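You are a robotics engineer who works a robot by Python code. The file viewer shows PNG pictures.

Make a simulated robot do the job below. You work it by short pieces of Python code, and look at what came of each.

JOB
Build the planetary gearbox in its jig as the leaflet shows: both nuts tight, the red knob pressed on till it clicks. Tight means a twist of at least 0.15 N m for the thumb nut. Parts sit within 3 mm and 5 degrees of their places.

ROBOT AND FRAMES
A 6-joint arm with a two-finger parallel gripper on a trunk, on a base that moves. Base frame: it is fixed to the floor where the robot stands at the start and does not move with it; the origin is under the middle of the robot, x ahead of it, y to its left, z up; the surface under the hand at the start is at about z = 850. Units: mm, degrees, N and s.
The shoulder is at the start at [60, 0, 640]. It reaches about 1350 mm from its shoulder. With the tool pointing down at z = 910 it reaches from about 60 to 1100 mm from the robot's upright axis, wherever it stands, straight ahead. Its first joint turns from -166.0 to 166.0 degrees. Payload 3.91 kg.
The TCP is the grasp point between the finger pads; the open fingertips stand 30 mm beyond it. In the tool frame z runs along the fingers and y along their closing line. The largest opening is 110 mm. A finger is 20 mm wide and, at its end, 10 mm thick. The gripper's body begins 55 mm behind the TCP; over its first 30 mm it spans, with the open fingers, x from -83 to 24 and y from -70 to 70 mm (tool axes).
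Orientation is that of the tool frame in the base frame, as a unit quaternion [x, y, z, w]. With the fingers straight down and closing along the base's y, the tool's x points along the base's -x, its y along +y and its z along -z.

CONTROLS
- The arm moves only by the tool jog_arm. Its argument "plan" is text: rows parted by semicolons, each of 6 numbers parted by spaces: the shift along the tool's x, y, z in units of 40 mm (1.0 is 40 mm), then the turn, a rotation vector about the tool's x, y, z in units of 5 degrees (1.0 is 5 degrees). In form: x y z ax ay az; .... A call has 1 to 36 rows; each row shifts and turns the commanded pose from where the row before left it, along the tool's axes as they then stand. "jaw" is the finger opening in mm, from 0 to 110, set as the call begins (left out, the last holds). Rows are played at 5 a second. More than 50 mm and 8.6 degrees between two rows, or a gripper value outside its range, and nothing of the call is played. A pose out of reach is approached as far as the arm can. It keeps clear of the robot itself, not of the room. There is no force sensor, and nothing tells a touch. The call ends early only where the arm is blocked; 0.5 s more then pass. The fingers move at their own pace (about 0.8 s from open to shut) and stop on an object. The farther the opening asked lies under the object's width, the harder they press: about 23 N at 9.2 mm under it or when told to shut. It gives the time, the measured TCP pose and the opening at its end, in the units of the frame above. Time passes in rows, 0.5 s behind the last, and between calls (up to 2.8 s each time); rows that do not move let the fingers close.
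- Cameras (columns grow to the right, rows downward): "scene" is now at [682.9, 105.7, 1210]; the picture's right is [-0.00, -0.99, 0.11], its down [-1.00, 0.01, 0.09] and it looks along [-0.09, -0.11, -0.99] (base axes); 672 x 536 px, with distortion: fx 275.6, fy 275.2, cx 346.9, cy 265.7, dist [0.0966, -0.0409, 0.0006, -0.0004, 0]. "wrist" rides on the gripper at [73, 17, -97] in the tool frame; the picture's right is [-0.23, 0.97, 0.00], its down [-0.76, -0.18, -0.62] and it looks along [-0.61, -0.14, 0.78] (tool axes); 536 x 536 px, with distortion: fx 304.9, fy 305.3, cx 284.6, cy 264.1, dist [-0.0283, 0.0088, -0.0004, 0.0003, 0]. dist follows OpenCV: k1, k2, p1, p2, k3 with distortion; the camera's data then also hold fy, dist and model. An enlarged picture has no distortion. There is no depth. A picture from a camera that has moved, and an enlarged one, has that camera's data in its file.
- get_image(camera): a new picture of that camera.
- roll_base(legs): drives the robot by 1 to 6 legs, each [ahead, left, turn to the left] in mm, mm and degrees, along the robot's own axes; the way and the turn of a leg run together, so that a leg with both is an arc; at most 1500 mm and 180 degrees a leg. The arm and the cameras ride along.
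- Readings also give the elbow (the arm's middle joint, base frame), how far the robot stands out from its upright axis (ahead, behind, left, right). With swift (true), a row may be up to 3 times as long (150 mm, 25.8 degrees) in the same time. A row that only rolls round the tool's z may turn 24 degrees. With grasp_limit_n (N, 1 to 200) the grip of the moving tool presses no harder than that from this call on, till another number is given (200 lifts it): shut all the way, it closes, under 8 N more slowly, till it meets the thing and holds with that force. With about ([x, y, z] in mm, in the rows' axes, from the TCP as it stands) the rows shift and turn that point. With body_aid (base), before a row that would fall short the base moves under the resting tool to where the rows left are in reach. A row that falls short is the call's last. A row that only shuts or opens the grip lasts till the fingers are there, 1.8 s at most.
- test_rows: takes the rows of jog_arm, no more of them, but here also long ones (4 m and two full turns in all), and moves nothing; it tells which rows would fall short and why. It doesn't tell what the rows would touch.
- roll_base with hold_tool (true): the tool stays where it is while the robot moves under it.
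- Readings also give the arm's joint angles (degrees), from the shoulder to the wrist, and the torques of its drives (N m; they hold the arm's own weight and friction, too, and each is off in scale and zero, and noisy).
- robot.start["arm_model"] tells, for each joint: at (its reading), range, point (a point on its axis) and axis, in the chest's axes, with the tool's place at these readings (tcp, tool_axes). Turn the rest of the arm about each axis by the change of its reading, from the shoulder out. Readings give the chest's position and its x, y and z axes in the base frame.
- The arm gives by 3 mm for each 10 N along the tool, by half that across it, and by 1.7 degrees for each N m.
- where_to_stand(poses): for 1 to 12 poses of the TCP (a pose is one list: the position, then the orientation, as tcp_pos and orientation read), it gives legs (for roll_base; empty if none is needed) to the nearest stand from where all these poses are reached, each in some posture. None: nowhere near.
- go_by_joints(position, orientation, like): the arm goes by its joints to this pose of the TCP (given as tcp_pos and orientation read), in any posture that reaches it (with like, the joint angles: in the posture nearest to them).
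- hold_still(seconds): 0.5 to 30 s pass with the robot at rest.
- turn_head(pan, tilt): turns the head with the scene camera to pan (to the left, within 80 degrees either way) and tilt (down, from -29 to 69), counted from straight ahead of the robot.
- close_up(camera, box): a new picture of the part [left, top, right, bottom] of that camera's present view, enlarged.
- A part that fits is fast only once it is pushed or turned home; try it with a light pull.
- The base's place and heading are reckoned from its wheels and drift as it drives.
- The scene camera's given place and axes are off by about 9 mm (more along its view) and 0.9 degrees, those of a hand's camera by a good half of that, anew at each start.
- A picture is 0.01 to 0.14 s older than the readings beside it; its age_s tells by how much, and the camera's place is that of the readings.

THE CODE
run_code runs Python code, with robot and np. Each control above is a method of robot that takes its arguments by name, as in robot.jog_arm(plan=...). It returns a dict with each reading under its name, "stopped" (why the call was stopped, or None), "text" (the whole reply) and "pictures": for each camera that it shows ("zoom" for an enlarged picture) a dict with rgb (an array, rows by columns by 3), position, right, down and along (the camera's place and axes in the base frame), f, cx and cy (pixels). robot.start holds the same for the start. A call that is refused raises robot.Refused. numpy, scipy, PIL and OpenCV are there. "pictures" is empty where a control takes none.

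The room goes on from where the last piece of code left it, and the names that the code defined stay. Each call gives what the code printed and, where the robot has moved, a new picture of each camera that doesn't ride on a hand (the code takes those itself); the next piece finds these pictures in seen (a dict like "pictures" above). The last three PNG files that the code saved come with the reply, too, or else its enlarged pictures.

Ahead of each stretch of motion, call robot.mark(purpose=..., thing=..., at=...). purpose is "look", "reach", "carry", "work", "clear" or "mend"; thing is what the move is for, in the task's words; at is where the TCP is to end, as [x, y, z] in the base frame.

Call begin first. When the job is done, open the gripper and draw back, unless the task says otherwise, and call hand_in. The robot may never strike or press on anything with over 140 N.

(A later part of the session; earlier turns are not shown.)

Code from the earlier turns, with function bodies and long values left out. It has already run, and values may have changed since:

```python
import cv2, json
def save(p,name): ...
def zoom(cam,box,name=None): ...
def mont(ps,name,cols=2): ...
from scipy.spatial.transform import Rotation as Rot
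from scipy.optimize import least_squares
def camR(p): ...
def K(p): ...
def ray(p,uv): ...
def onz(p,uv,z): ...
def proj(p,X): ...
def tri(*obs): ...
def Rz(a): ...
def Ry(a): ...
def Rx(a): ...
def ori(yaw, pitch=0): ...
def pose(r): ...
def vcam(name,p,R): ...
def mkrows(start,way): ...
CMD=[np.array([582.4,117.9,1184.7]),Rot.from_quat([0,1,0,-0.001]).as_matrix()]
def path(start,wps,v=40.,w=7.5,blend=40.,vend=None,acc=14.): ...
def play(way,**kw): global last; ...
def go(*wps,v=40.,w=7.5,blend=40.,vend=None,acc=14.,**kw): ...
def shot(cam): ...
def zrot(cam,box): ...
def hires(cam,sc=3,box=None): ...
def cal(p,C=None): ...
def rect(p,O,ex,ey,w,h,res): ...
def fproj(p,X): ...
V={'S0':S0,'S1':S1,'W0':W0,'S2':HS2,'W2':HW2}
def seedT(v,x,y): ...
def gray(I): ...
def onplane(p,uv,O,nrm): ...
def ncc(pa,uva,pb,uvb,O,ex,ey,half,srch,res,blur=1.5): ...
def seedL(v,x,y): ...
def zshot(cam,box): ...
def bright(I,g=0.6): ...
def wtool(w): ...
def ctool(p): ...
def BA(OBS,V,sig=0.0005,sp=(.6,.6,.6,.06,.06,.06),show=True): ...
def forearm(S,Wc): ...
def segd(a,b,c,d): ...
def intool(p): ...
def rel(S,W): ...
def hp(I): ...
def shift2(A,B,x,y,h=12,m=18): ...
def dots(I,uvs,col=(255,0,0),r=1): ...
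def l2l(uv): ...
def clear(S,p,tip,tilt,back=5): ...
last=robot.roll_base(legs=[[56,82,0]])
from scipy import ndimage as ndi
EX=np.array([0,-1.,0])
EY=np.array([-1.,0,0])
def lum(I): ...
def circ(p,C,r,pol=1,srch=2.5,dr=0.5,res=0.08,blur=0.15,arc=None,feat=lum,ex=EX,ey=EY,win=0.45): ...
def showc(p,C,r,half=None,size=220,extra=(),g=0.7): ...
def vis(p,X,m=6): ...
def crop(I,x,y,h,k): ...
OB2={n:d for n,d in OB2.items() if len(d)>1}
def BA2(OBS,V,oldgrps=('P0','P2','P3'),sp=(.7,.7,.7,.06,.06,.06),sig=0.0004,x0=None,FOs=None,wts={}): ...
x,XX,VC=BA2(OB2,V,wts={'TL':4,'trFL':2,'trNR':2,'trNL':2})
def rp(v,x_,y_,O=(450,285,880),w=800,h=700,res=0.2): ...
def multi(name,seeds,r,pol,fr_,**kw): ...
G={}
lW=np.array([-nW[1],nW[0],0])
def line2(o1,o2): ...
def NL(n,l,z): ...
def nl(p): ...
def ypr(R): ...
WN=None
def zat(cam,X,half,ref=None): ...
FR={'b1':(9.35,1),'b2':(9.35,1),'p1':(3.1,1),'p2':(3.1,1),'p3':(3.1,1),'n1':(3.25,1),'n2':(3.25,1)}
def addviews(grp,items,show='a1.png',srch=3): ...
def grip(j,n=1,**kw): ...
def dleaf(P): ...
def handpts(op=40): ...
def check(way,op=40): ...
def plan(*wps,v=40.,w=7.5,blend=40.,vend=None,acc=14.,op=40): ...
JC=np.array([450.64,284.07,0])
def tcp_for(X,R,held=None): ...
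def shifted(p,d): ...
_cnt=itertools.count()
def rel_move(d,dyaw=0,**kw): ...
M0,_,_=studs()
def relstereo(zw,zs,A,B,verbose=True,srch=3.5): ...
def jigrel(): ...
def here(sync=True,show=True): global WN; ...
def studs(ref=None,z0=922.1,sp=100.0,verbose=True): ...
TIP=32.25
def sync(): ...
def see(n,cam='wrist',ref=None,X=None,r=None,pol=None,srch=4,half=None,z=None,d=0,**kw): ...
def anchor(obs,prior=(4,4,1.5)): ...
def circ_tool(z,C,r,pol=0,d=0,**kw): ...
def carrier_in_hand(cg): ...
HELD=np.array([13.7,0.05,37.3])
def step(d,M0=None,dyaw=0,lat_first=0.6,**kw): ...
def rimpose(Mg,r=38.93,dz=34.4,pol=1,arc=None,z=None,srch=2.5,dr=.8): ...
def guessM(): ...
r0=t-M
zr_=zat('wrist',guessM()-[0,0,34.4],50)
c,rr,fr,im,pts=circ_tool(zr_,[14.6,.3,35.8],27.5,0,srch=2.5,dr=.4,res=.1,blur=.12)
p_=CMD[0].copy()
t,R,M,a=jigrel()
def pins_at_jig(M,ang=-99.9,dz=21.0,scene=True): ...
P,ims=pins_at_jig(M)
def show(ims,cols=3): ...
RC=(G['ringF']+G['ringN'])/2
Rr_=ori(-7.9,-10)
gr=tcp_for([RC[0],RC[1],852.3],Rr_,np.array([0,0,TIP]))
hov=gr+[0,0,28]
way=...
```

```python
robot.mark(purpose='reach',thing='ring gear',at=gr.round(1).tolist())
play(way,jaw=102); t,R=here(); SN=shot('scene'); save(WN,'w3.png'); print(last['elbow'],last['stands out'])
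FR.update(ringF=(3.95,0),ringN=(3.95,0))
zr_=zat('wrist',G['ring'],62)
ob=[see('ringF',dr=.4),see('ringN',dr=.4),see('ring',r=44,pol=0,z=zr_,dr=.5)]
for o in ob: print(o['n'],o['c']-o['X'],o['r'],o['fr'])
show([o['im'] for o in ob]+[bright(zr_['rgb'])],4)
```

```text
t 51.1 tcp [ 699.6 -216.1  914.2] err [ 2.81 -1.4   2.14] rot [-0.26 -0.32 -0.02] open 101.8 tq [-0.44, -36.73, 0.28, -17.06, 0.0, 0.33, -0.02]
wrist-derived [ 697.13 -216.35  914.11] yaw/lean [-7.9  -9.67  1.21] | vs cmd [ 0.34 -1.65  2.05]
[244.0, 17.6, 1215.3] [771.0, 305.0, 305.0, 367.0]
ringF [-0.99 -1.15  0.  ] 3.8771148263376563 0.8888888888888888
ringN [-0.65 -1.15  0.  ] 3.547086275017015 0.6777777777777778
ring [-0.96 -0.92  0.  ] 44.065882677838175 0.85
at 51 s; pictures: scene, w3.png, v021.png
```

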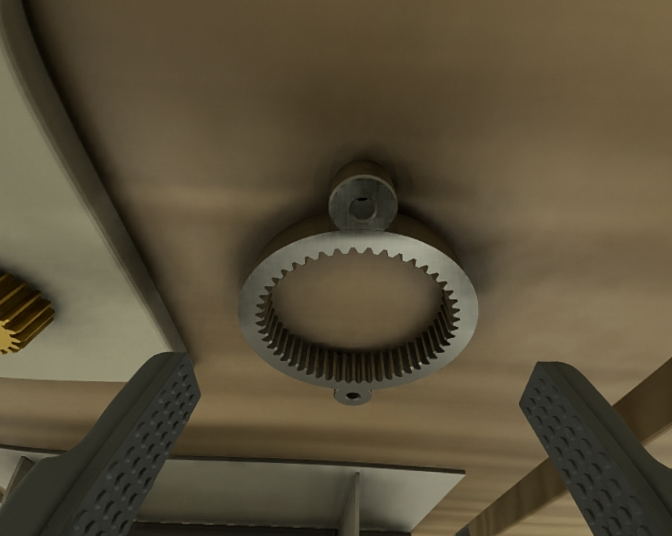

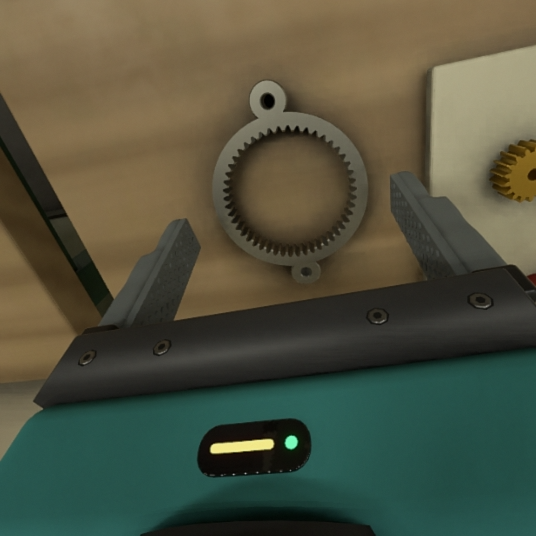

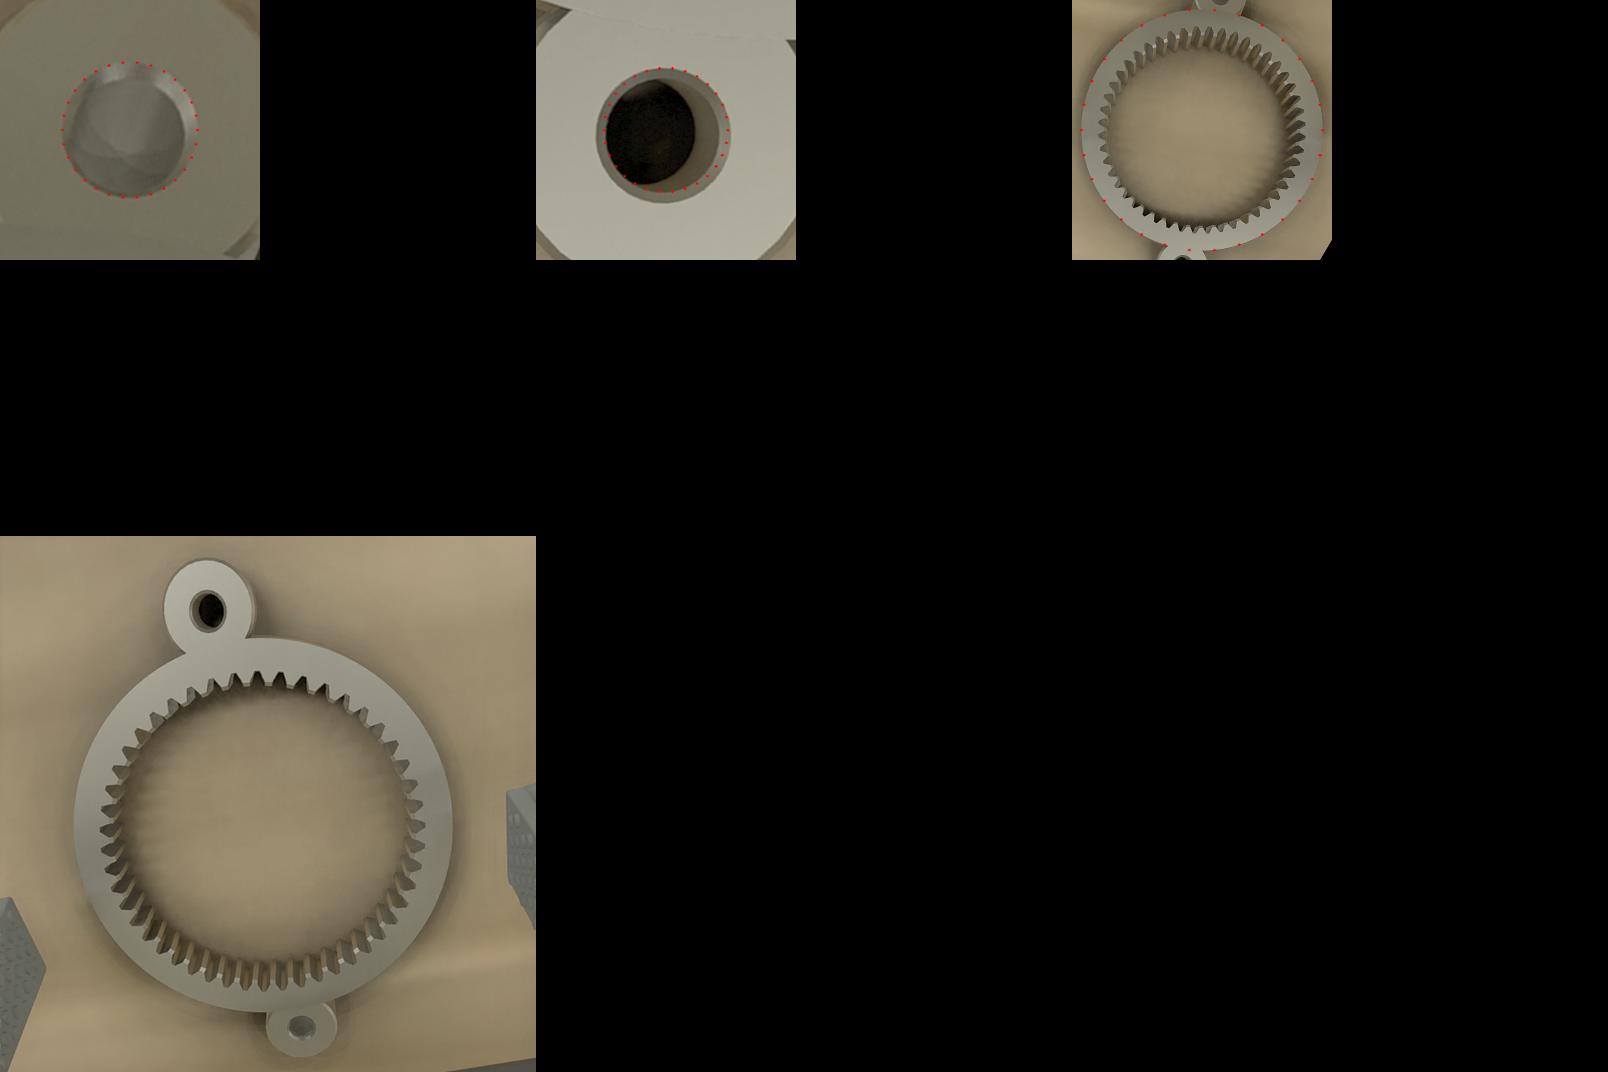

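```python
rc=ob[2]['c'].copy()
gr=tcp_for([rc[0]-0.3,rc[1],852.8],Rr_,np.array([0,0,TIP]))
go((gr+[0,0,12],Rr_),(gr,Rr_),v=12,vend=4,acc=7,blend=6)
grip(0)
t,R=here(); SN=shot('scene')
def ring_in_hand(Cg,Rl,zt=None):
    """ring top in the tool frame. Rl: ring axes in the tool frame (x along the ears, z up)"""
    t,R=wtool(WN); Q=R@Rl; C=t+R@Cg; ex,ey=-Q[:,1],-Q[:,0]
    z=zat('wrist',C,50); p=cal(z); ims=[]
    c,rr,rms,fr,pts=circ(p,C,44,0,srch=2.5,dr=.6,res=.1,blur=.12,ex=ex,ey=ey); O=p['position']; print('outer',round(rr,2),round(rms,3),round(fr,2))
    c2=O+(c-O)*44.0/rr; E=[]
    for s_ in (1,-1):
        X=c2+s_*50*Q[:,0]; zz=zat('wrist',X,11); q=cal(zz); e,r2,rms,fr,_=circ(q,X,3.85,0,srch=1.5,dr=0,res=.05,blur=.08,ex=ex,ey=ey); E.append(e); print('ear',round(fr,2),Q.T@(e-c2)); ims.append(showc(q,e,r2,half=10,size=300))
    return R.T@(c2-t),[R.T@(e-t) for e in E],ims+[bright(z['rgb'])]
RL=R.T@Rz(-7.9)
RH,EH,ims=ring_in_hand(R.T@(np.r_[rc[:2],862.9]-t),RL); print(RH,EH,'ring top z',(t+R@RH)); show(ims)
```

```text
t 52.5 tcp [ 695.5 -213.6  883.2] err [-0.03  2.14 -1.36] rot [ 0.23 -0.24  0.17] open 101.8 tq [0.49, -36.11, 0.04, -16.91, 0.07, 0.25, -0.12]
t 53.5 tcp [ 695.5 -213.6  882.9] err [-0.03  2.14 -1.66] rot [ 0.23 -0.13  0.05] open 87.8 tq [-0.37, -35.73, 0.27, -15.96, -0.31, 0.26, 0.07]
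wrist-derived [ 695.58 -213.99  884.67] yaw/lean [-7.84 -9.86  1.59] | vs cmd [0.06 1.74 0.11]
outer 44.01 0.037 0.82
ear 0.48 [50.09  0.11 -0.  ]
ear 1.0 [-49.91   0.1    0.  ]
[ 0.3  -0.09 22.13] [array([-49.03,  -0.01,  13.44]), array([49.45,  0.04, 30.79])] ring top z [ 691.49 -213.43  862.93]
at 54 s; pictures: scene, v022.png
```

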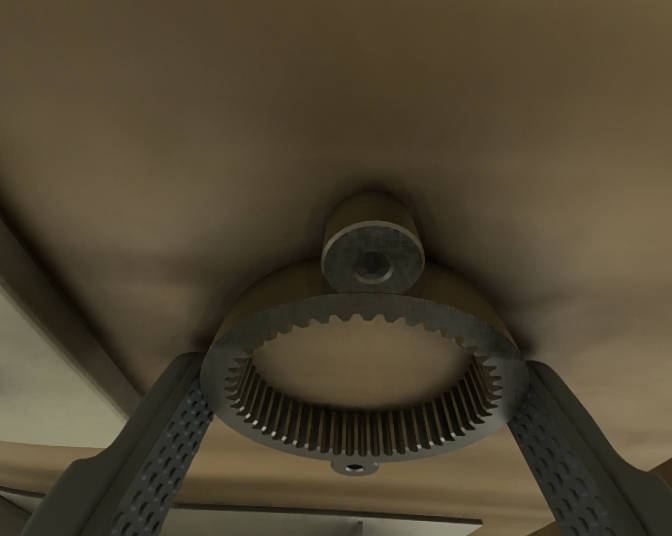

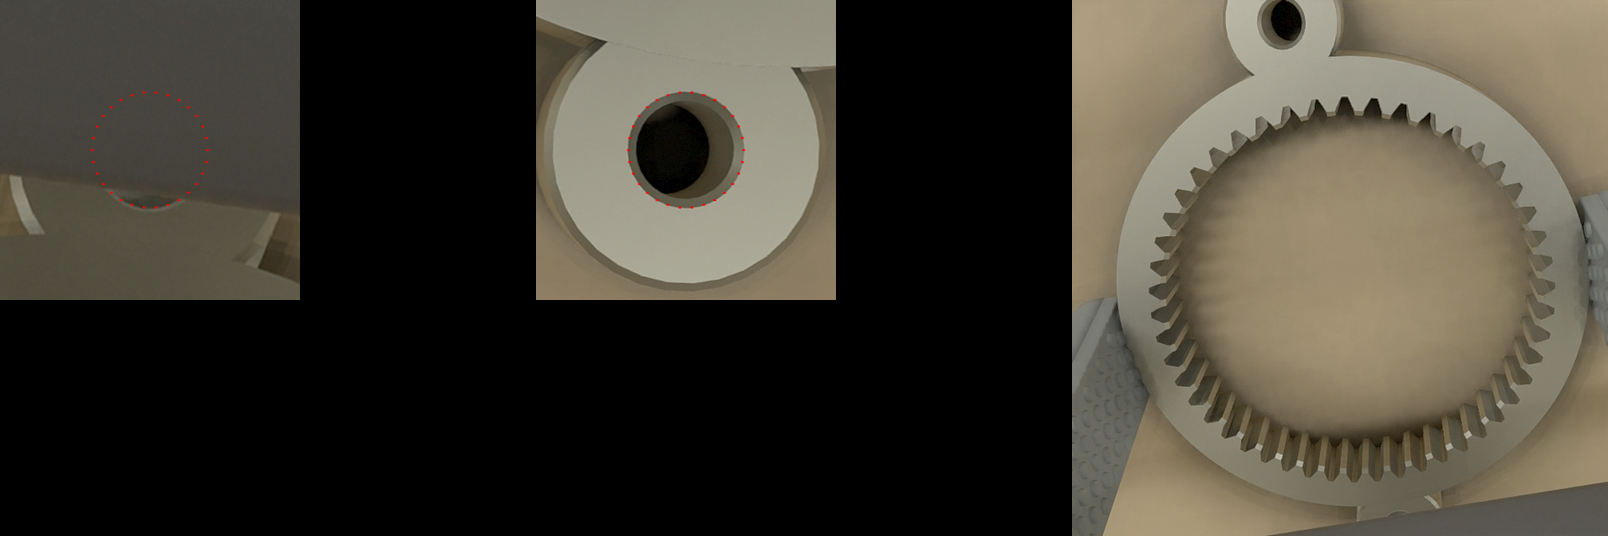

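```python
HELD=RH.copy()
RL=RL@Rz(-0.05)
def Rfor(az): return Rz(az)@RL.T   # tool orientation that holds the part level with its x axis at azimuth az
Rj=Rfor(80.1)
hov=tcp_for(JC+[0,0,922.1+6+14.5],Rj); print(hov,ypr(Rj))
p_=CMD[0].copy()
way=plan((p_+[0,0,100],CMD[1]),(NL(715,80,1000),Rfor(5)),(NL(700,340,1010),Rfor(50)),(NL(560,400,1010),Rfor(78)),(np.r_[hov[:2],1005],Rj),(hov,Rj),blend=[45,70,80,60,30],vend=7,acc=10,op=88)
fin=tcp_for(JC+[0,0,902.2],Rj); print(check([(fin,Rj)],100))
robot.mark(purpose='carry',thing='ring gear',at=fin.round(1).tolist())
play(way); t,R=here(); SN=shot('scene'); save(WN,'w4.png')
RH2,EH,ims=ring_in_hand(RH,RL); print(RH2,EH); show(ims)
```

```text
[451.34 288.14 964.34] [80.21 -1.93 -9.8 ]
26 rows {'leaf': (66.1, (18, 'wcam')), 'wall': (13.6, (0, 'head')), 'forearm': (13.7, 0), 'upperarm': (32.5, 0)}
{'leaf': (79.9, (0, 'wcam')), 'wall': (408.7, (0, 'body')), 'forearm': (151.8, 0), 'upperarm': (108.1, 0)}
t 59.8 tcp [453.8 289.9 963.4] err [ 2.46  1.76 -0.94] rot [-0.2   0.11 -0.39] open 87.8 tq [-0.03, -9.4, -0.02, -18.07, -0.25, 0.2, -0.16]
wrist-derived [453.1  288.6  963.06] yaw/lean [79.68 -2.3  -9.99] | vs cmd [ 1.76  0.46 -1.28]
outer 43.99 0.038 0.69
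ear 0.5 [50.08 -0.02 -0.  ]
ear 1.0 [-49.93   0.08   0.  ]
[ 0.31 -0.12 22.17] [array([-49.01,  -0.21,  13.48]), array([49.49,  0.03, 30.83])]
at 60 s; pictures: scene, w4.png, v023.png
```

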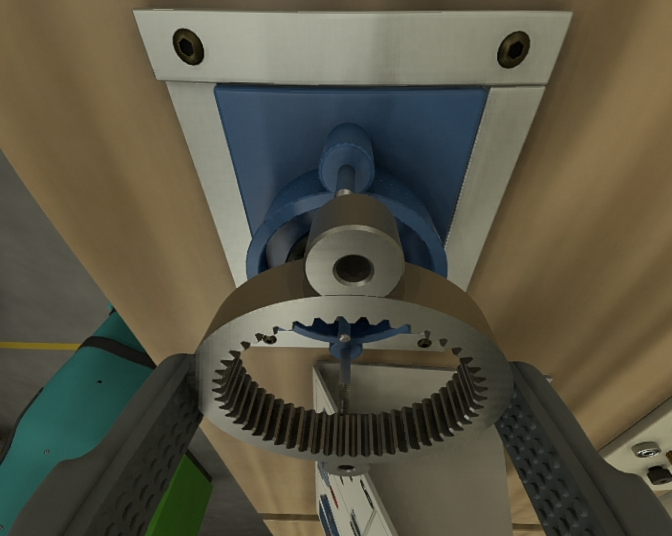

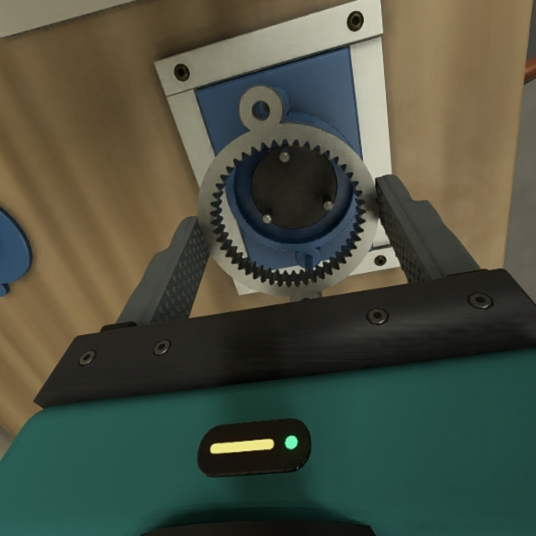

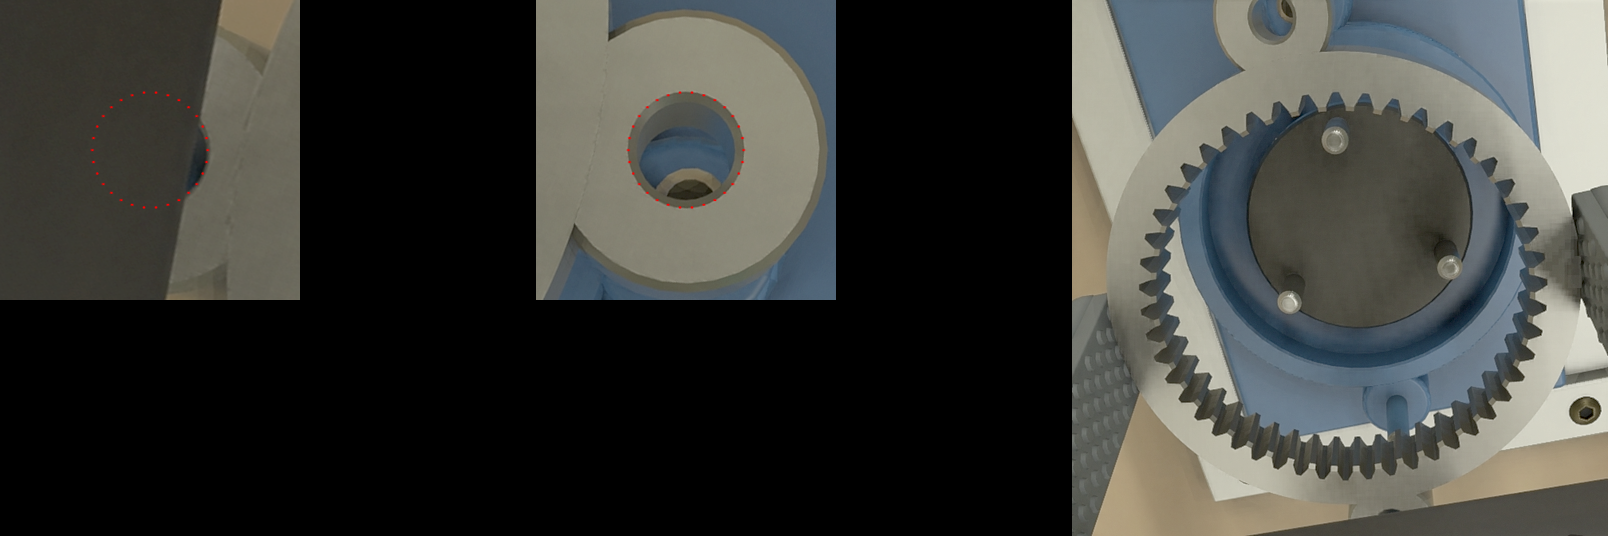

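```python
PINS=P-M   # from the view with both studs
PINS0=PINS.copy()
for i in range(3): FR['q%d'%i]=(2.88,0)
SCR={}
for n in ('scrFL','scrFR','scrNR','scrNL'):
    k='P7w'+n; o,v=ray(cal(V[k]),OB2[n][k]); zz=M0[2]-922.1+857.7; SCR[n]=o+v*(zz-o[2])/v[2]-M0
print(SCR)
def jig_by(items,Mg=None,verbose=True,yaw=True):
    """items: list of (offset from studs' midpoint, r, pol, sigma). Solves the jig's place in the present wrist frame"""
    Mg=guessM() if Mg is None else Mg
    ob=[see('f',X=Mg+o,r=r,pol=pol,srch=3.5,dr=0.15 if r<4 else .35) for o,r,pol,s in items]
    def res(x):
        out=[]
        for o,(of,r,pol,s) in zip(ob,items):
            if o['fr']<0.6: continue
            X=x[:3]+Rz(x[3])@of; O=o['p']['position']; out+=list((O+(o['c']-O)*(X[2]-O[2])/(o['c'][2]-O[2])-X)[:2]/s)
        return np.r_[out,(x[2]-Mg[2])/1.5,x[3]/0.15]
    s=least_squares(res,np.r_[Mg,0],loss='soft_l1')
    if verbose: print('jig',s.x-np.r_[Mg,0],'res',s.fun[:-2].round(1),[round(o['fr'],2) for o in ob])
    return s.x[:3],s.x[3],[o['im'] for o in ob]
IT=[(p,2.88,0,.08) for p in PINS]+[(SCR[n],5.05,1,.25) for n in ('scrFR','scrNR','scrNL')]
M,dy,ims=jig_by(IT); show(ims,6)
def ring_off(M,dy):
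    Q=R@RL; az=np.degrees(np.arctan2(Q[1,0],Q[0,0])); c=t+R@HELD-Q[:,2]*14.5
    print('studs mid - ring bottom',M-c,'yaw to do',80.1+dy-az,'ring normal',np.degrees(Q[:2,2])); return M-c,80.1+dy-az,Q[:,2]
off,dyaw,nz=ring_off(M,dy)
o=see('stud',X=M-50*lW,r=2.0,pol=0,srch=1.5,dr=0,arc=[(-70,50)]); print(o['c']-o['X'],o['fr']); show([o['im']])
```

```text
{'scrFL': array([ 68.24,  70.34, -64.4 ]), 'scrFR': array([ 40.37, -89.52, -64.4 ]), 'scrNR': array([-68.13, -70.58, -64.4 ]), 'scrNL': array([-40.23,  89.3 , -64.4 ])}
jig [-1.61  0.76  0.61 -0.04] res [ 0.   0.8 -0.1  0.3  0.8 -0.1 -1.1 -1.5 -0.7 -1.4 -0.5 -2.2] [1.0, 0.99, 0.88, 1.0, 1.0, 0.97]
studs mid - ring bottom [-2.35 -0.58 -4.87] yaw to do 0.5112019147888134 ring normal [0.29 0.2 ]
[-0.09  0.09  0.  ] 0.9016393442622951
at 60 s; pictures: v024.png, v025.png
```

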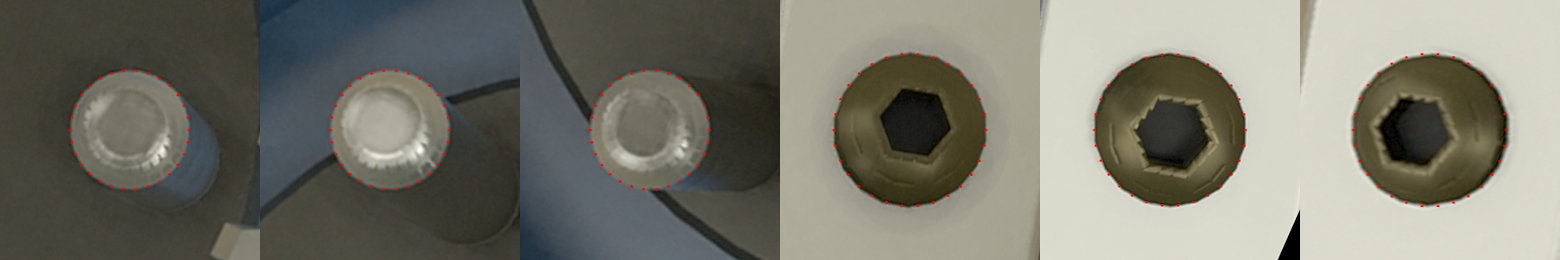

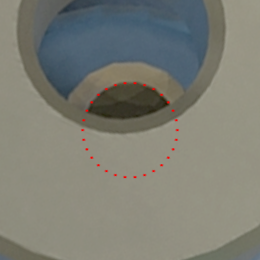

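```python
def align_move(pt_tool,d,dyaw=0,level=None,lat_first=0.6,**kw):
    """shift the held point by d, turning about it"""
    p_,R_=CMD[0].copy(),CMD[1].copy(); X=p_+R_@pt_tool; D=Rz(dyaw)
    if level is not None:
        ax=np.cross(level,[0,0,1.]); D=D@Rot.from_rotvec(ax).as_matrix()
    R2=D@R_; d=np.array(d,float)
    kw.setdefault('v',8);kw.setdefault('vend',3);kw.setdefault('acc',6);kw.setdefault('blend',1)
    return go((X+[d[0],d[1],d[2]*lat_first]-R2@pt_tool,R2),(X+d-R2@pt_tool,R2),**kw)
RB=HELD-RL[:,2]*14.5
align_move(RB,[off[0]-.05,off[1]+.05,-3.2],dyaw,nz,v=4)
t,R=here(show=False); M,dy,ims=jig_by(IT); off,dyaw,nz=ring_off(M,dy)
o=see('stud',X=M-50*lW,r=2.0,pol=0,srch=1.5,dr=0,arc=[(-90,70)]); print(o['c']-o['X'],o['fr']); show([o['im']])
```

```text
t 60.6 tcp [451.9 287.  958.9] err [ 1.42 -0.95 -0.98] rot [ 0.1  -0.18  0.4 ] open 87.8 tq [-0.05, -8.71, 0.26, -18.28, -0.05, 0.21, -0.16]
jig [-0.87 -0.04 -0.21  0.06] res [ 0.2  0.7 -0.3  0.5  0.6 -0.2 -0.8 -1.4 -0.4 -1.4 -0.4 -2.6] [1.0, 1.0, 0.97, 1.0, 1.0, 0.97]
studs mid - ring bottom [-0.04  1.39 -1.17] yaw to do -0.23221776938434857 ring normal [-0.15 -0.03]
[-0.    0.09  0.  ] 0.9753086419753086
at 61 s; pictures: scene, v026.png
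```

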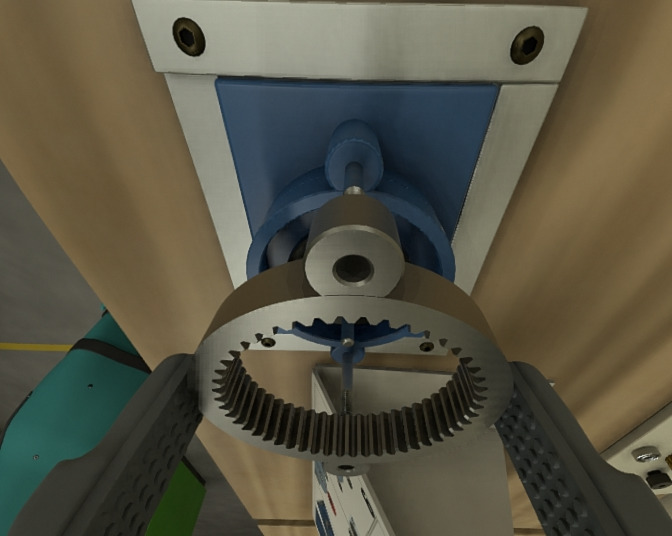

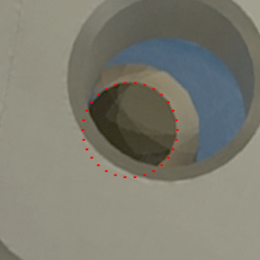

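```python
align_move(RB,[0,1.0,-6],-0.15,None,lat_first=0.12,v=3)
t,R=here(show=False); M,dy,ims=jig_by(IT); off,dyaw,nz=ring_off(M,dy)
o=see('stud',X=M-50*lW,r=2.0,pol=0,srch=1.5,dr=0); print(o['c']-o['X'],o['fr'])
RH2,EH,ims=ring_in_hand(RH,RL); print(RH2,EH); show([o['im'],ims[-1]])
```

```text
t 61.6 tcp [453.1 288.2 953.9] err [3.31 0.28 1.24] rot [0.19 0.2  0.13] open 87.8 tq [0.83, -8.08, 0.53, -17.51, -0.82, 0.11, -0.2]
jig [ 0.02  0.22 -0.4  -0.04] res [ 0.2  1.1 -0.2  0.2  1.1 -0.1 -1.5 -1.2 -1.  -1.2 -0.7 -2.2] [1.0, 1.0, 0.98, 1.0, 1.0, 0.96]
studs mid - ring bottom [-0.2   0.32  3.66] yaw to do -0.27168440383357506 ring normal [ 0.1  -0.23]
[0.01 0.16 0.  ] 0.7111111111111111
outer 43.97 0.041 0.69
ear 0.5 [50.04  0.22 -0.  ]
ear 1.0 [-49.92   0.06   0.  ]
[ 0.29 -0.12 22.24] [array([-49.  ,   0.03,  13.55]), array([49.45,  0.01, 30.9 ])]
at 62 s; pictures: scene, v027.png
```

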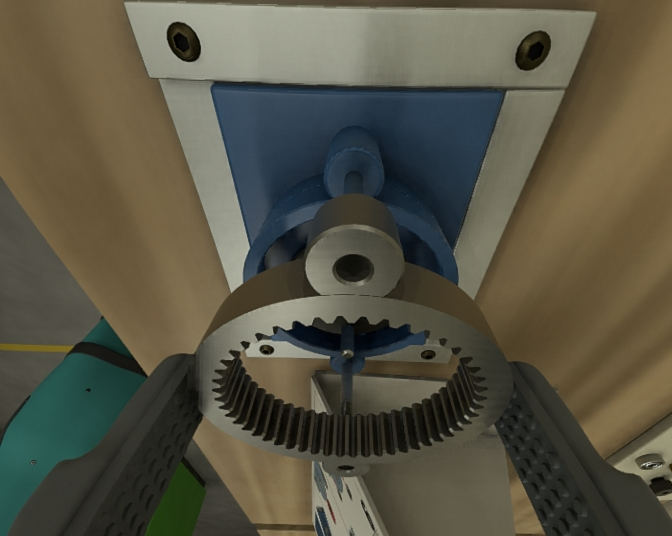

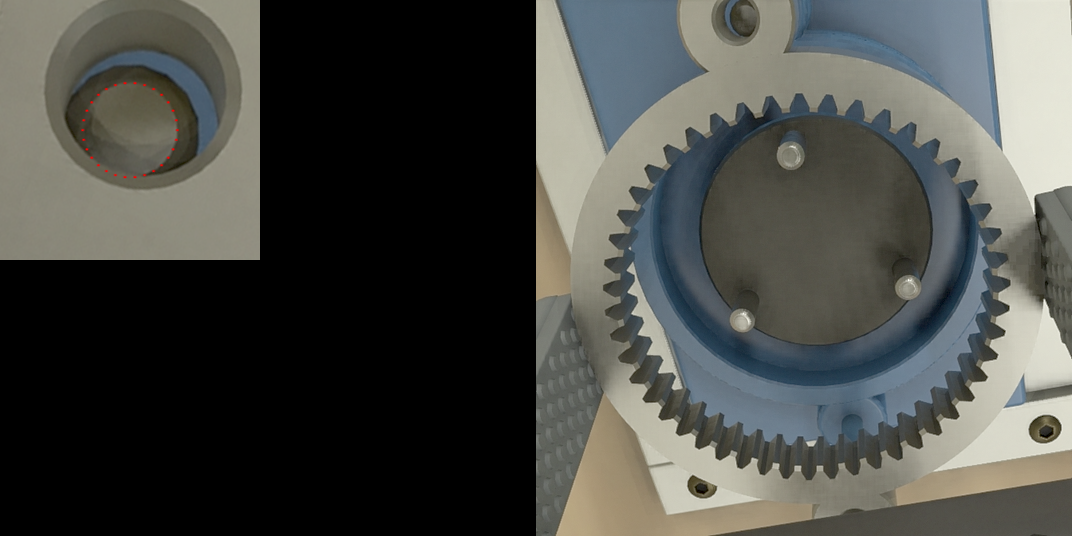

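```python
z0=last['tcp_pos'][2]
align_move(RB,[-0.25,0.4,-15],-0.15,None,lat_first=0.15,v=5,vend=6)
if z0-last['tcp_pos'][2]>12.5 and last['joint torques'][3]<-15:
    rel_move([0,0,-16.5],v=5)
t,R=here(show=False); M,dy,ims=jig_by(IT[:5]); off,dyaw,nz=ring_off(M,dy)
RH2,EH,ims=ring_in_hand(RH,RL); print(RH2,EH); show([ims[-1]])
```

```text
t 62.9 tcp [453.3 289.2 939.2] err [ 2.08  0.52 -1.24] rot [ 0.03 -0.33 -0.21] open 87.8 tq [0.47, -9.11, 0.02, -17.42, 0.17, 0.84, 0.12]
t 64.1 tcp [451.7 288.3 924.5] err [ 0.48 -0.38  0.56] rot [-0.04 -0.23 -0.05] open 87.8 tq [-1.37, -8.44, 0.31, -15.08, 0.53, 0.21, 0.15]
jig [-0.64  0.04  0.51 -0.12] res [ 0.2  1.1 -0.3  0.2  0.7 -0.5 -1.2 -1.  -0.8 -1.5] [1.0, 0.98, 0.97, 1.0, 0.67]
studs mid - ring bottom [ 0.49  0.01 33.97] yaw to do -0.020228325805234704 ring normal [-0.02 -0.27]
outer 43.93 0.053 0.73
ear 0.56 [49.94  0.03  0.  ]
ear 0.68 [-49.91  -0.03  -0.  ]
[ 0.08 -0.13 22.32] [array([-49.1 ,  -0.18,  13.65]), array([49.23, -0.09, 30.98])]
at 64 s; pictures: scene, v028.png
```

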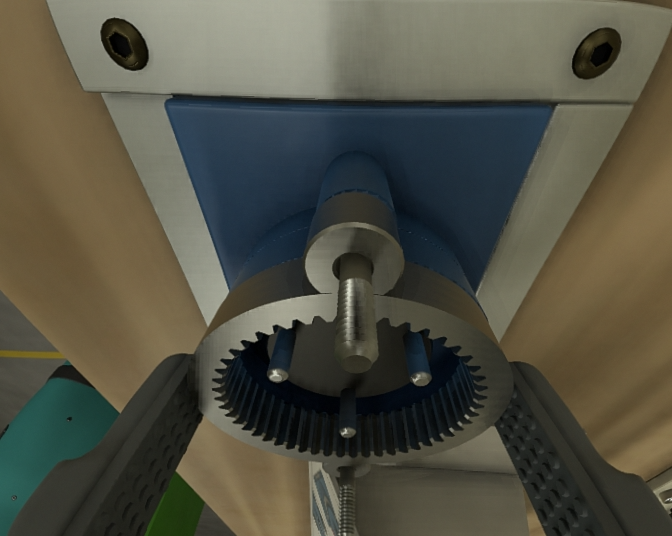

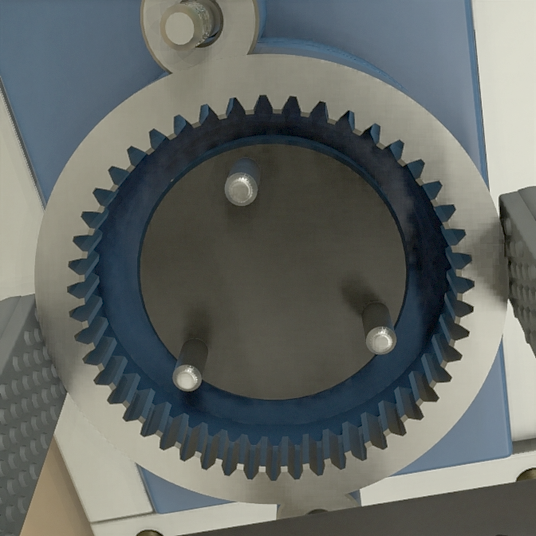

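```python
robot.mark(purpose='clear',thing='ring gear',at=(CMD[0]+[0,0,48]).round(1).tolist())
p_=CMD[0].copy()
way=[(p_+[0,0,0.7],CMD[1]),(p_+[0,0,1.2],CMD[1])]+path((p_+[0,0,1.2],CMD[1]),[(p_+[0,0,25],CMD[1]),(p_+[0,0,50],ori(80,-5))],v=25,acc=10,vend=10)
play(way,jaw=99); t,R,M,a=jigrel(); SN=shot('scene')
P,ims=pins_at_jig(M)
zr_=zat('wrist',M-[0,0,20],48); o=see('ring',X=M-[0,0,19.9],r=44,pol=0,z=zr_,dr=.5,srch=2); print(o['c']-M,o['r'],o['fr'])
def polar(p,C,r0,r1,res=0.05,n=1440):
    A=np.arange(n)*2*np.pi/n; rr=np.arange(r0,r1,res)
    X=np.asarray(C,float)+np.stack([np.outer(rr,np.cos(A)),np.outer(rr,np.sin(A)),np.zeros((len(rr),n))],-1)
    uv=fproj(p,X.reshape(-1,3)).reshape(len(rr),n,2).astype(np.float32)
    return cv2.remap(p['rgb'],uv[...,0],uv[...,1],cv2.INTER_CUBIC)
O=o['p']['position']; RCn=O+(o['c']-O)*44/o['r']; print('ring top centre - M',RCn-M)
PI=polar(o['p'],RCn,32,41); show([bright(PI),bright(rect(o['p'],RCn,EX,EY,900,900,0.11)[0])],1)
```

```text
t 66.2 tcp [451.6 289.7 972.7] err [ 1.91  1.19 -3.62] rot [-0.3  -0.16  0.18] open 98.7 tq [0.41, -6.85, 0.1, -16.8, -0.02, 0.17, -0.11]
tcp rel studs [-0.84  4.07 50.41] yaw-studs -0.01 lean [-0.77 -5.32]
sides [38.85 38.89 38.88] fr [1.0, 0.98, 0.97] centroid-M [ -0.54  -0.06 -21.45] angles [-99.7   20.23 140.28]
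[ -0.37   0.2  -19.9 ] 44.111183228624185 0.7944444444444444
ring top centre - M [ -0.45   0.05 -19.44]
at 66 s; pictures: scene, v029.png
```

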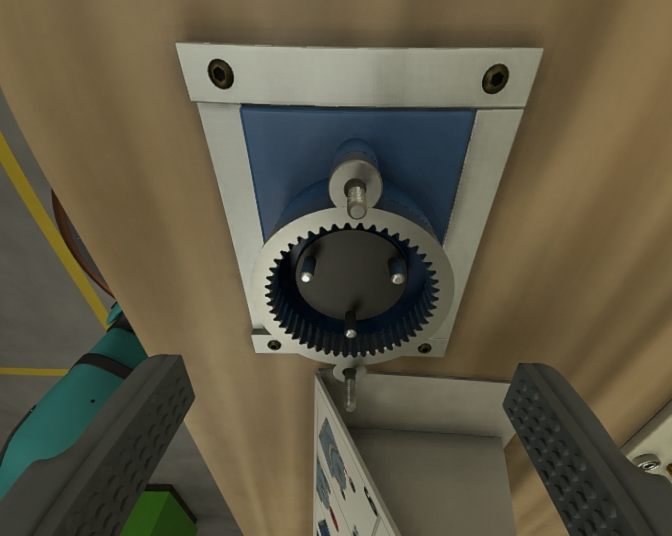

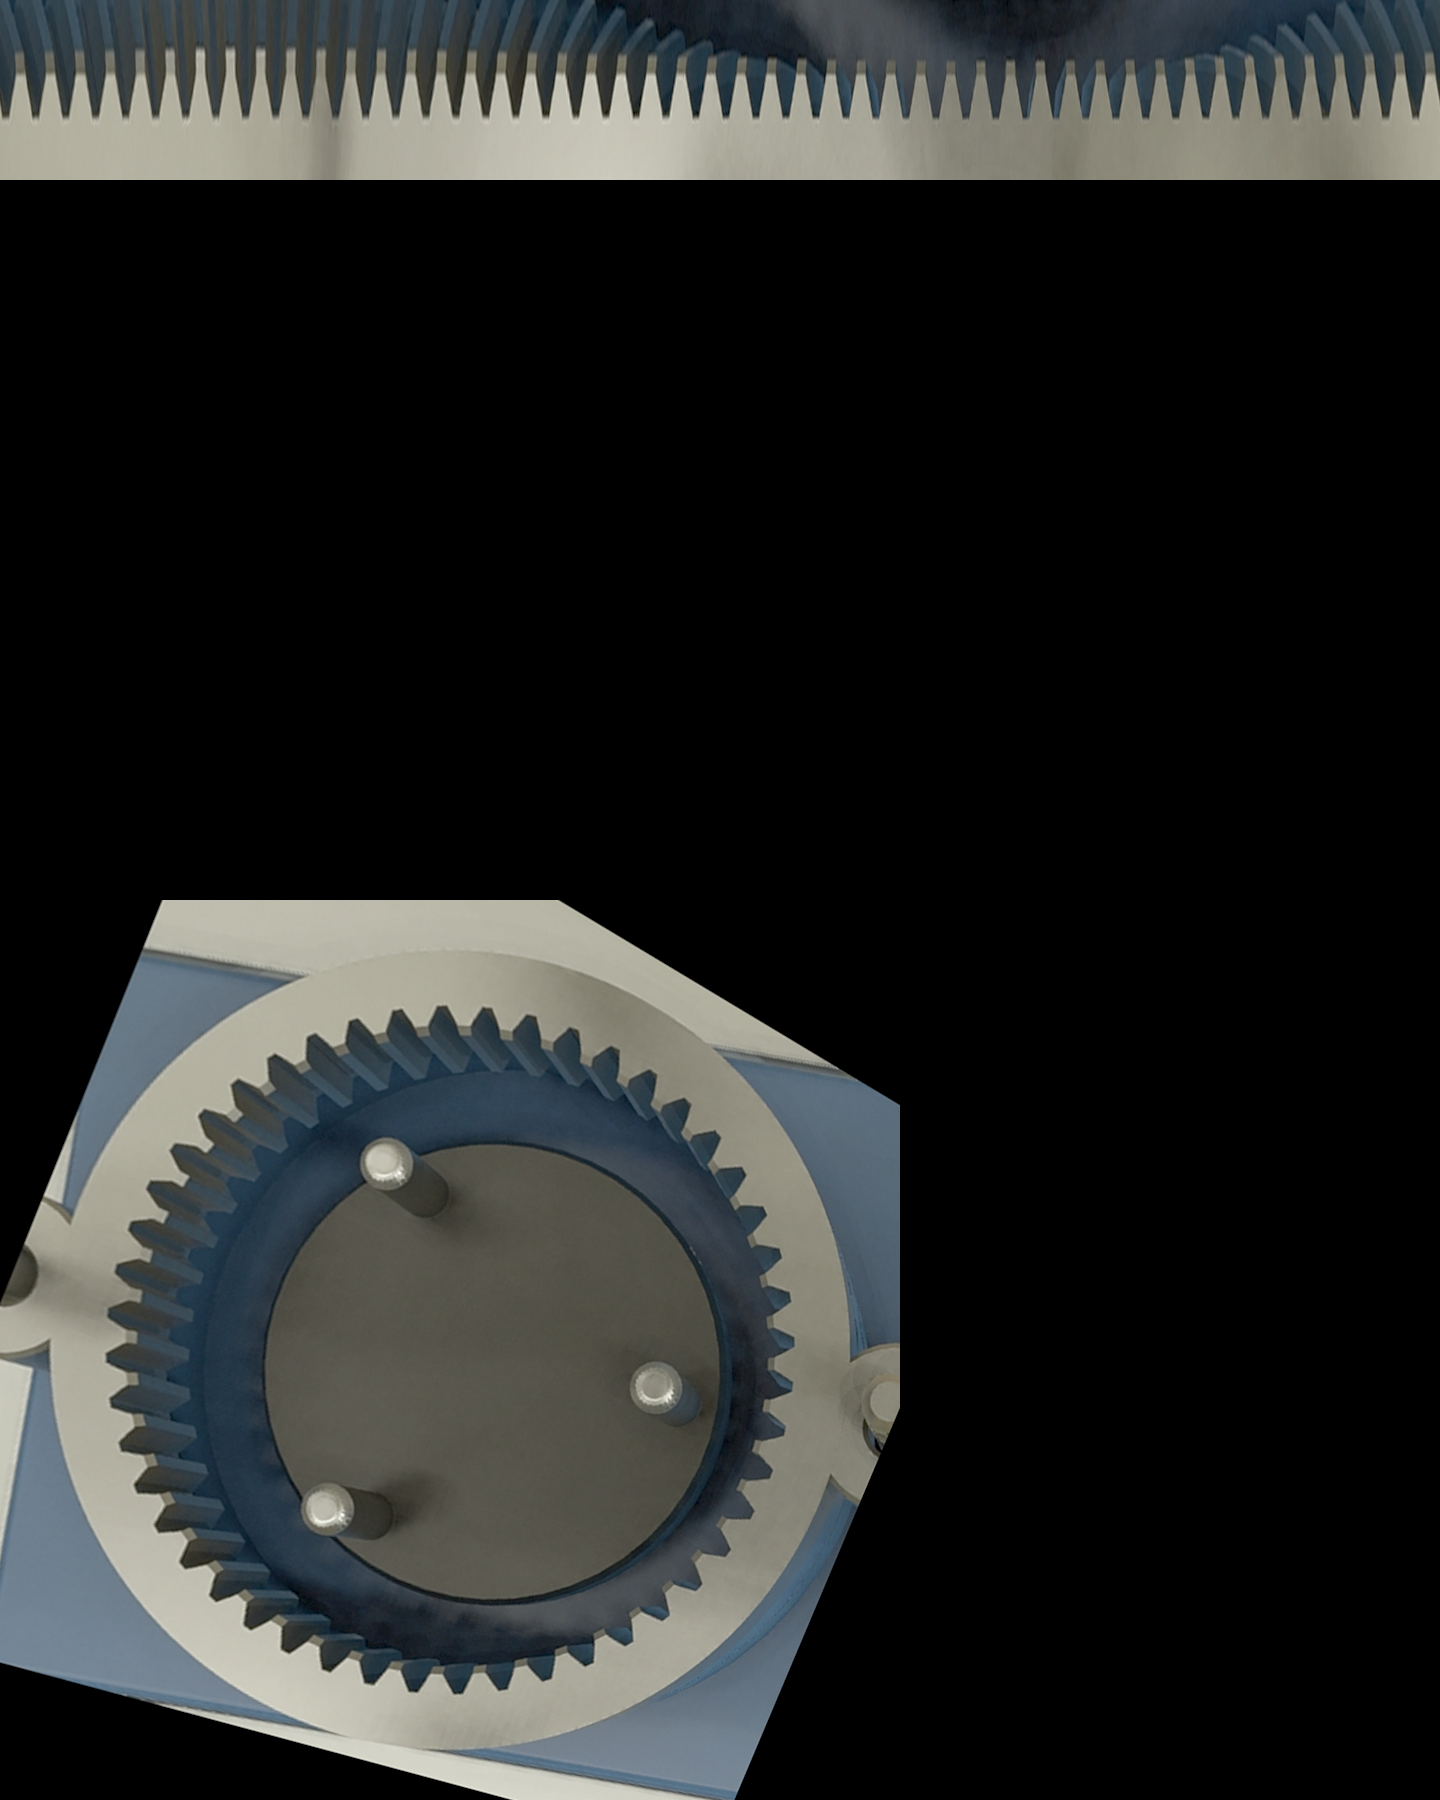

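```python
def phase(p,C,N,r0,r1,rref,arc=None,tol=None,inner=False,ret=False):
    """azimuth (deg, mod 360/N) of a tooth's middle, from the top face's colour"""
    n=1440; I=polar(p,C,r0,r1,0.05,n).astype(np.float32); ref=polar(p,C,rref[0],rref[1],0.1,n).astype(np.float32); ref=ndi.median_filter(np.median(ref,0),size=(31,1),mode='wrap')
    D=np.linalg.norm(I-ref[None],axis=2)/(np.linalg.norm(ref,axis=1)[None]+10); m=1/(1+np.exp(np.clip((D-(tol or 0.07))/0.012,-30,30))); A=np.arange(n)*360/n
    w=np.ones(n)
    if arc:
        w=np.zeros(n)
        for a0,a1 in arc:
            L=(a1-a0)%360; u_=((A-a0)%360)/L; w+=np.where(u_<1,np.sin(np.pi*np.clip(u_,0,1))**2,0)
    s=m.mean(0); s=s-(s*w).sum()/w.sum(); c=(s*w*np.exp(1j*N*np.radians(A))).sum()/w.sum(); ph=np.degrees(np.angle(c))/N%(360/N)
    return (ph,abs(c),m) if ret else (ph,abs(c))
print('ring',phase(o['p'],RCn,48,36.2,37.4,(38.3,39.5)))
RPH=phase(o['p'],RCn,48,36.2,37.4,(38.3,39.5))[0]
def gearim(p,C,ph,N,rt,half=17,size=330):
    I=showc(p,C,0.01,half=half,size=size,g=.8); res=2*half/size; c=(size-1)/2; a=np.radians(ph+np.arange(N)*360/N)
    dots(I,np.c_[c-np.sin(a)*rt/res,c-np.cos(a)*rt/res],r=1.5); return I
ims=[];PH={}
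for n in ('p1','p2','p3'):
    for v in ('S5','W5','W3'):
        if v=='W5' and n=='p3': v='S3'
        c=circ(VC[v],G[n],3.1,1,srch=1,dr=.2)[0]; ph,q=phase(VC[v],c,18,12.0,13.3,(9,11),tol=0.1); print(n,v,round(ph,2),round(q,2)); ims.append(gearim(VC[v],c,ph,18,13.3)); PH.setdefault(n,[]).append(ph)
show(ims,3)
```

```text
ring (np.float64(5.066208943042653), np.float64(0.28401265978123147))
p1 S5 12.43 0.29
p1 W5 12.38 0.29
p1 W3 12.3 0.24
p2 S5 9.96 0.29
p2 W5 9.88 0.28
p2 W3 9.89 0.28
p3 S5 14.17 0.28
p3 S3 14.21 0.27
p3 W3 14.07 0.28
at 66 s; pictures: v030.png
```

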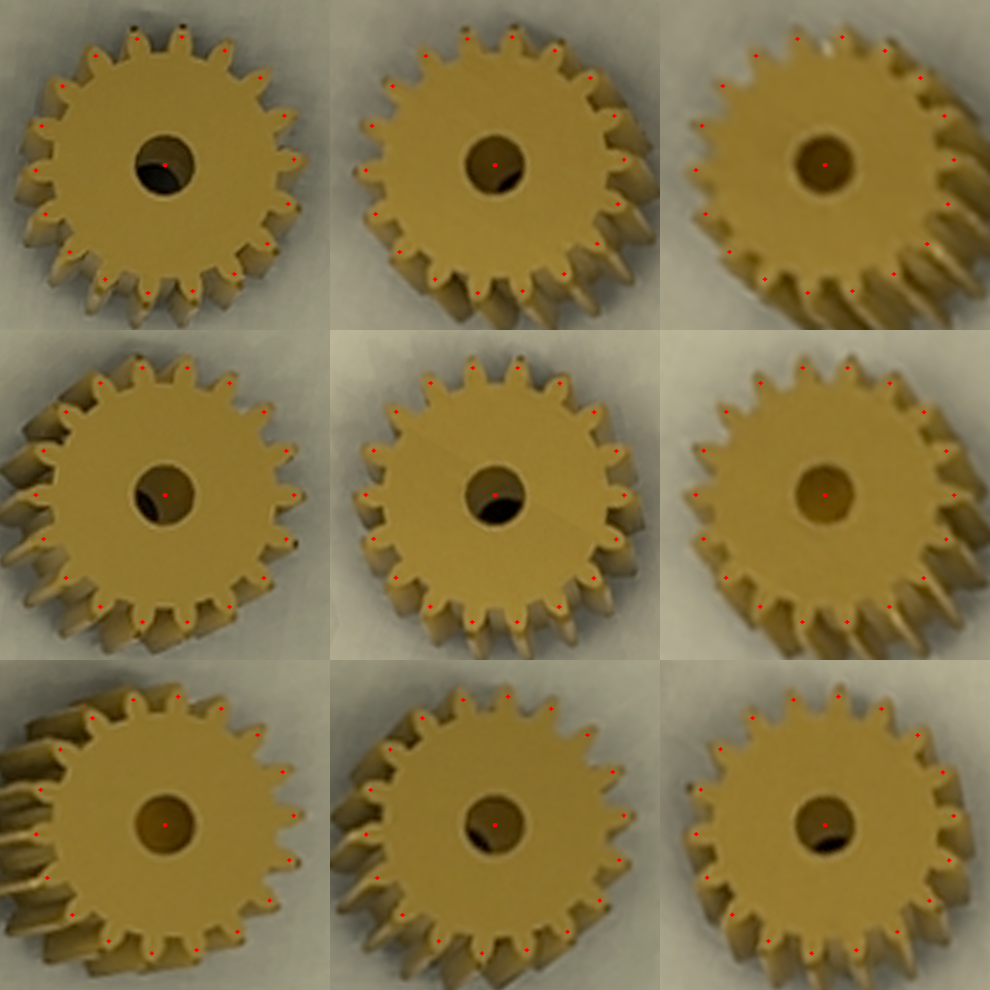

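```python
PINS=P-M; RINGC=RCn-M
def outline_r(p,C,N=18,r0=11.0,r1=15.0,rref=(9,10.8),arc=None):
    """mean radius of the root circle and tooth tips of the top face"""
    ph,q,m=phase(p,C,N,r0,r1,rref,arc=arc,ret=True); A=np.arange(1440)/4
    prof=r0+np.cumprod(np.clip(m*1.1,0,1),axis=0).sum(0)*0.05; d=(A-ph+180/N)%(360/N)-180/N
    ok=np.ones(1440,bool) if not arc else np.any([((A-a0)%360)<=((a1-a0)%360) for a0,a1 in arc],axis=0)
    return np.median(prof[ok&(np.abs(d)>180/N-2.5)]),np.median(prof[ok&(np.abs(d)<0.8)])
p=cal(V['P6wp3']); c=circ(p,G['p3'],3.1,1,srch=1,dr=.2,res=.05,blur=.08); print(c[:4],outline_r(p,c[0]))
def to_tray(X,Rg,zhov,op,via=None):
    yw=ypr(Rg)[0]; n_,l_,_=nl(X)
    wps=[(np.r_[CMD[0][:2],max(CMD[0][2],990)],CMD[1]),(NL(570,395,1000),CMD[1]),(NL(min(n_,715),300,995),Rg)]
    if CMD[0][2]>965: wps=wps[1:]
    wps+=[(np.r_[X[:2],max(975,zhov+35)],Rg),(np.r_[X[:2],zhov],Rg)]
    return plan(*wps,blend=[30,70,70,40][-(len(wps)-1):],vend=7,op=op)
Rg=ori(52.4)
way=to_tray(G['p1'],Rg,872.4+10+TIP,38)
```

```text
(array([719.11, -93.11, 872.44]), np.float64(3.094989415037009), 0.012872136753737244, 1.0) (np.float32(11.514826), np.float32(14.059945))
17 rows {'leaf': (46.1, (4, 'wcam')), 'wall': (57.8, (16, 'head')), 'forearm': (20.9, 16), 'upperarm': (48.4, 16)}
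at 66 s; pictures: none, as the robot has not moved
```

```python
robot.mark(purpose='reach',thing='planet gear 1',at=[*G['p1'][:2].round(1),899.6])
play(way,jaw=38)
def see_planet(X,arc=None,srch=4):
    z=zat('wrist',X,19); o=see('p1',X=X,z=z,srch=srch,dr=.25); p=o['p']; O=p['position']
    rroot,rtip=outline_r(p,o['c'],arc=arc); ph,q=phase(p,o['c'],18,12.0,13.3,(9,11),arc=arc)
    ks=np.array([3.095/o['r'],11.515/rroot,14.06/rtip]); h=O[2]-o['c'][2]
    print('hole fr',round(o['fr'],2),'depth cues',(-(ks-1)*h).round(2),'phase',round(ph,2),round(q,2))
    return o['c'],O,ks,ph,gearim(p,o['c'],ph,18,13.3,size=400),z
t,R=here(); SN=shot('scene')
c,O,ks,ph,im,z=see_planet(G['p1']); print(c-G['p1']); show([im,WN['rgb']])
```

```text
t 70.0 tcp [759.4  56.8 915.5] err [ 0.58 -0.07  0.85] rot [ 0.21  0.1  -0.04] open 38.3 tq [-0.18, -31.8, -0.05, -16.97, 0.17, -0.01, -0.17]
wrist-derived [758.75  55.39 915.52] yaw/lean [52.35 -0.09  0.11] | vs cmd [-0.07 -1.48  0.87]
hole fr 0.84 depth cues [  2.11  -0.49 -21.22] phase 12.33 0.19
[ 0.84 -0.13  0.  ]
at 70 s; pictures: scene, v031.png
```

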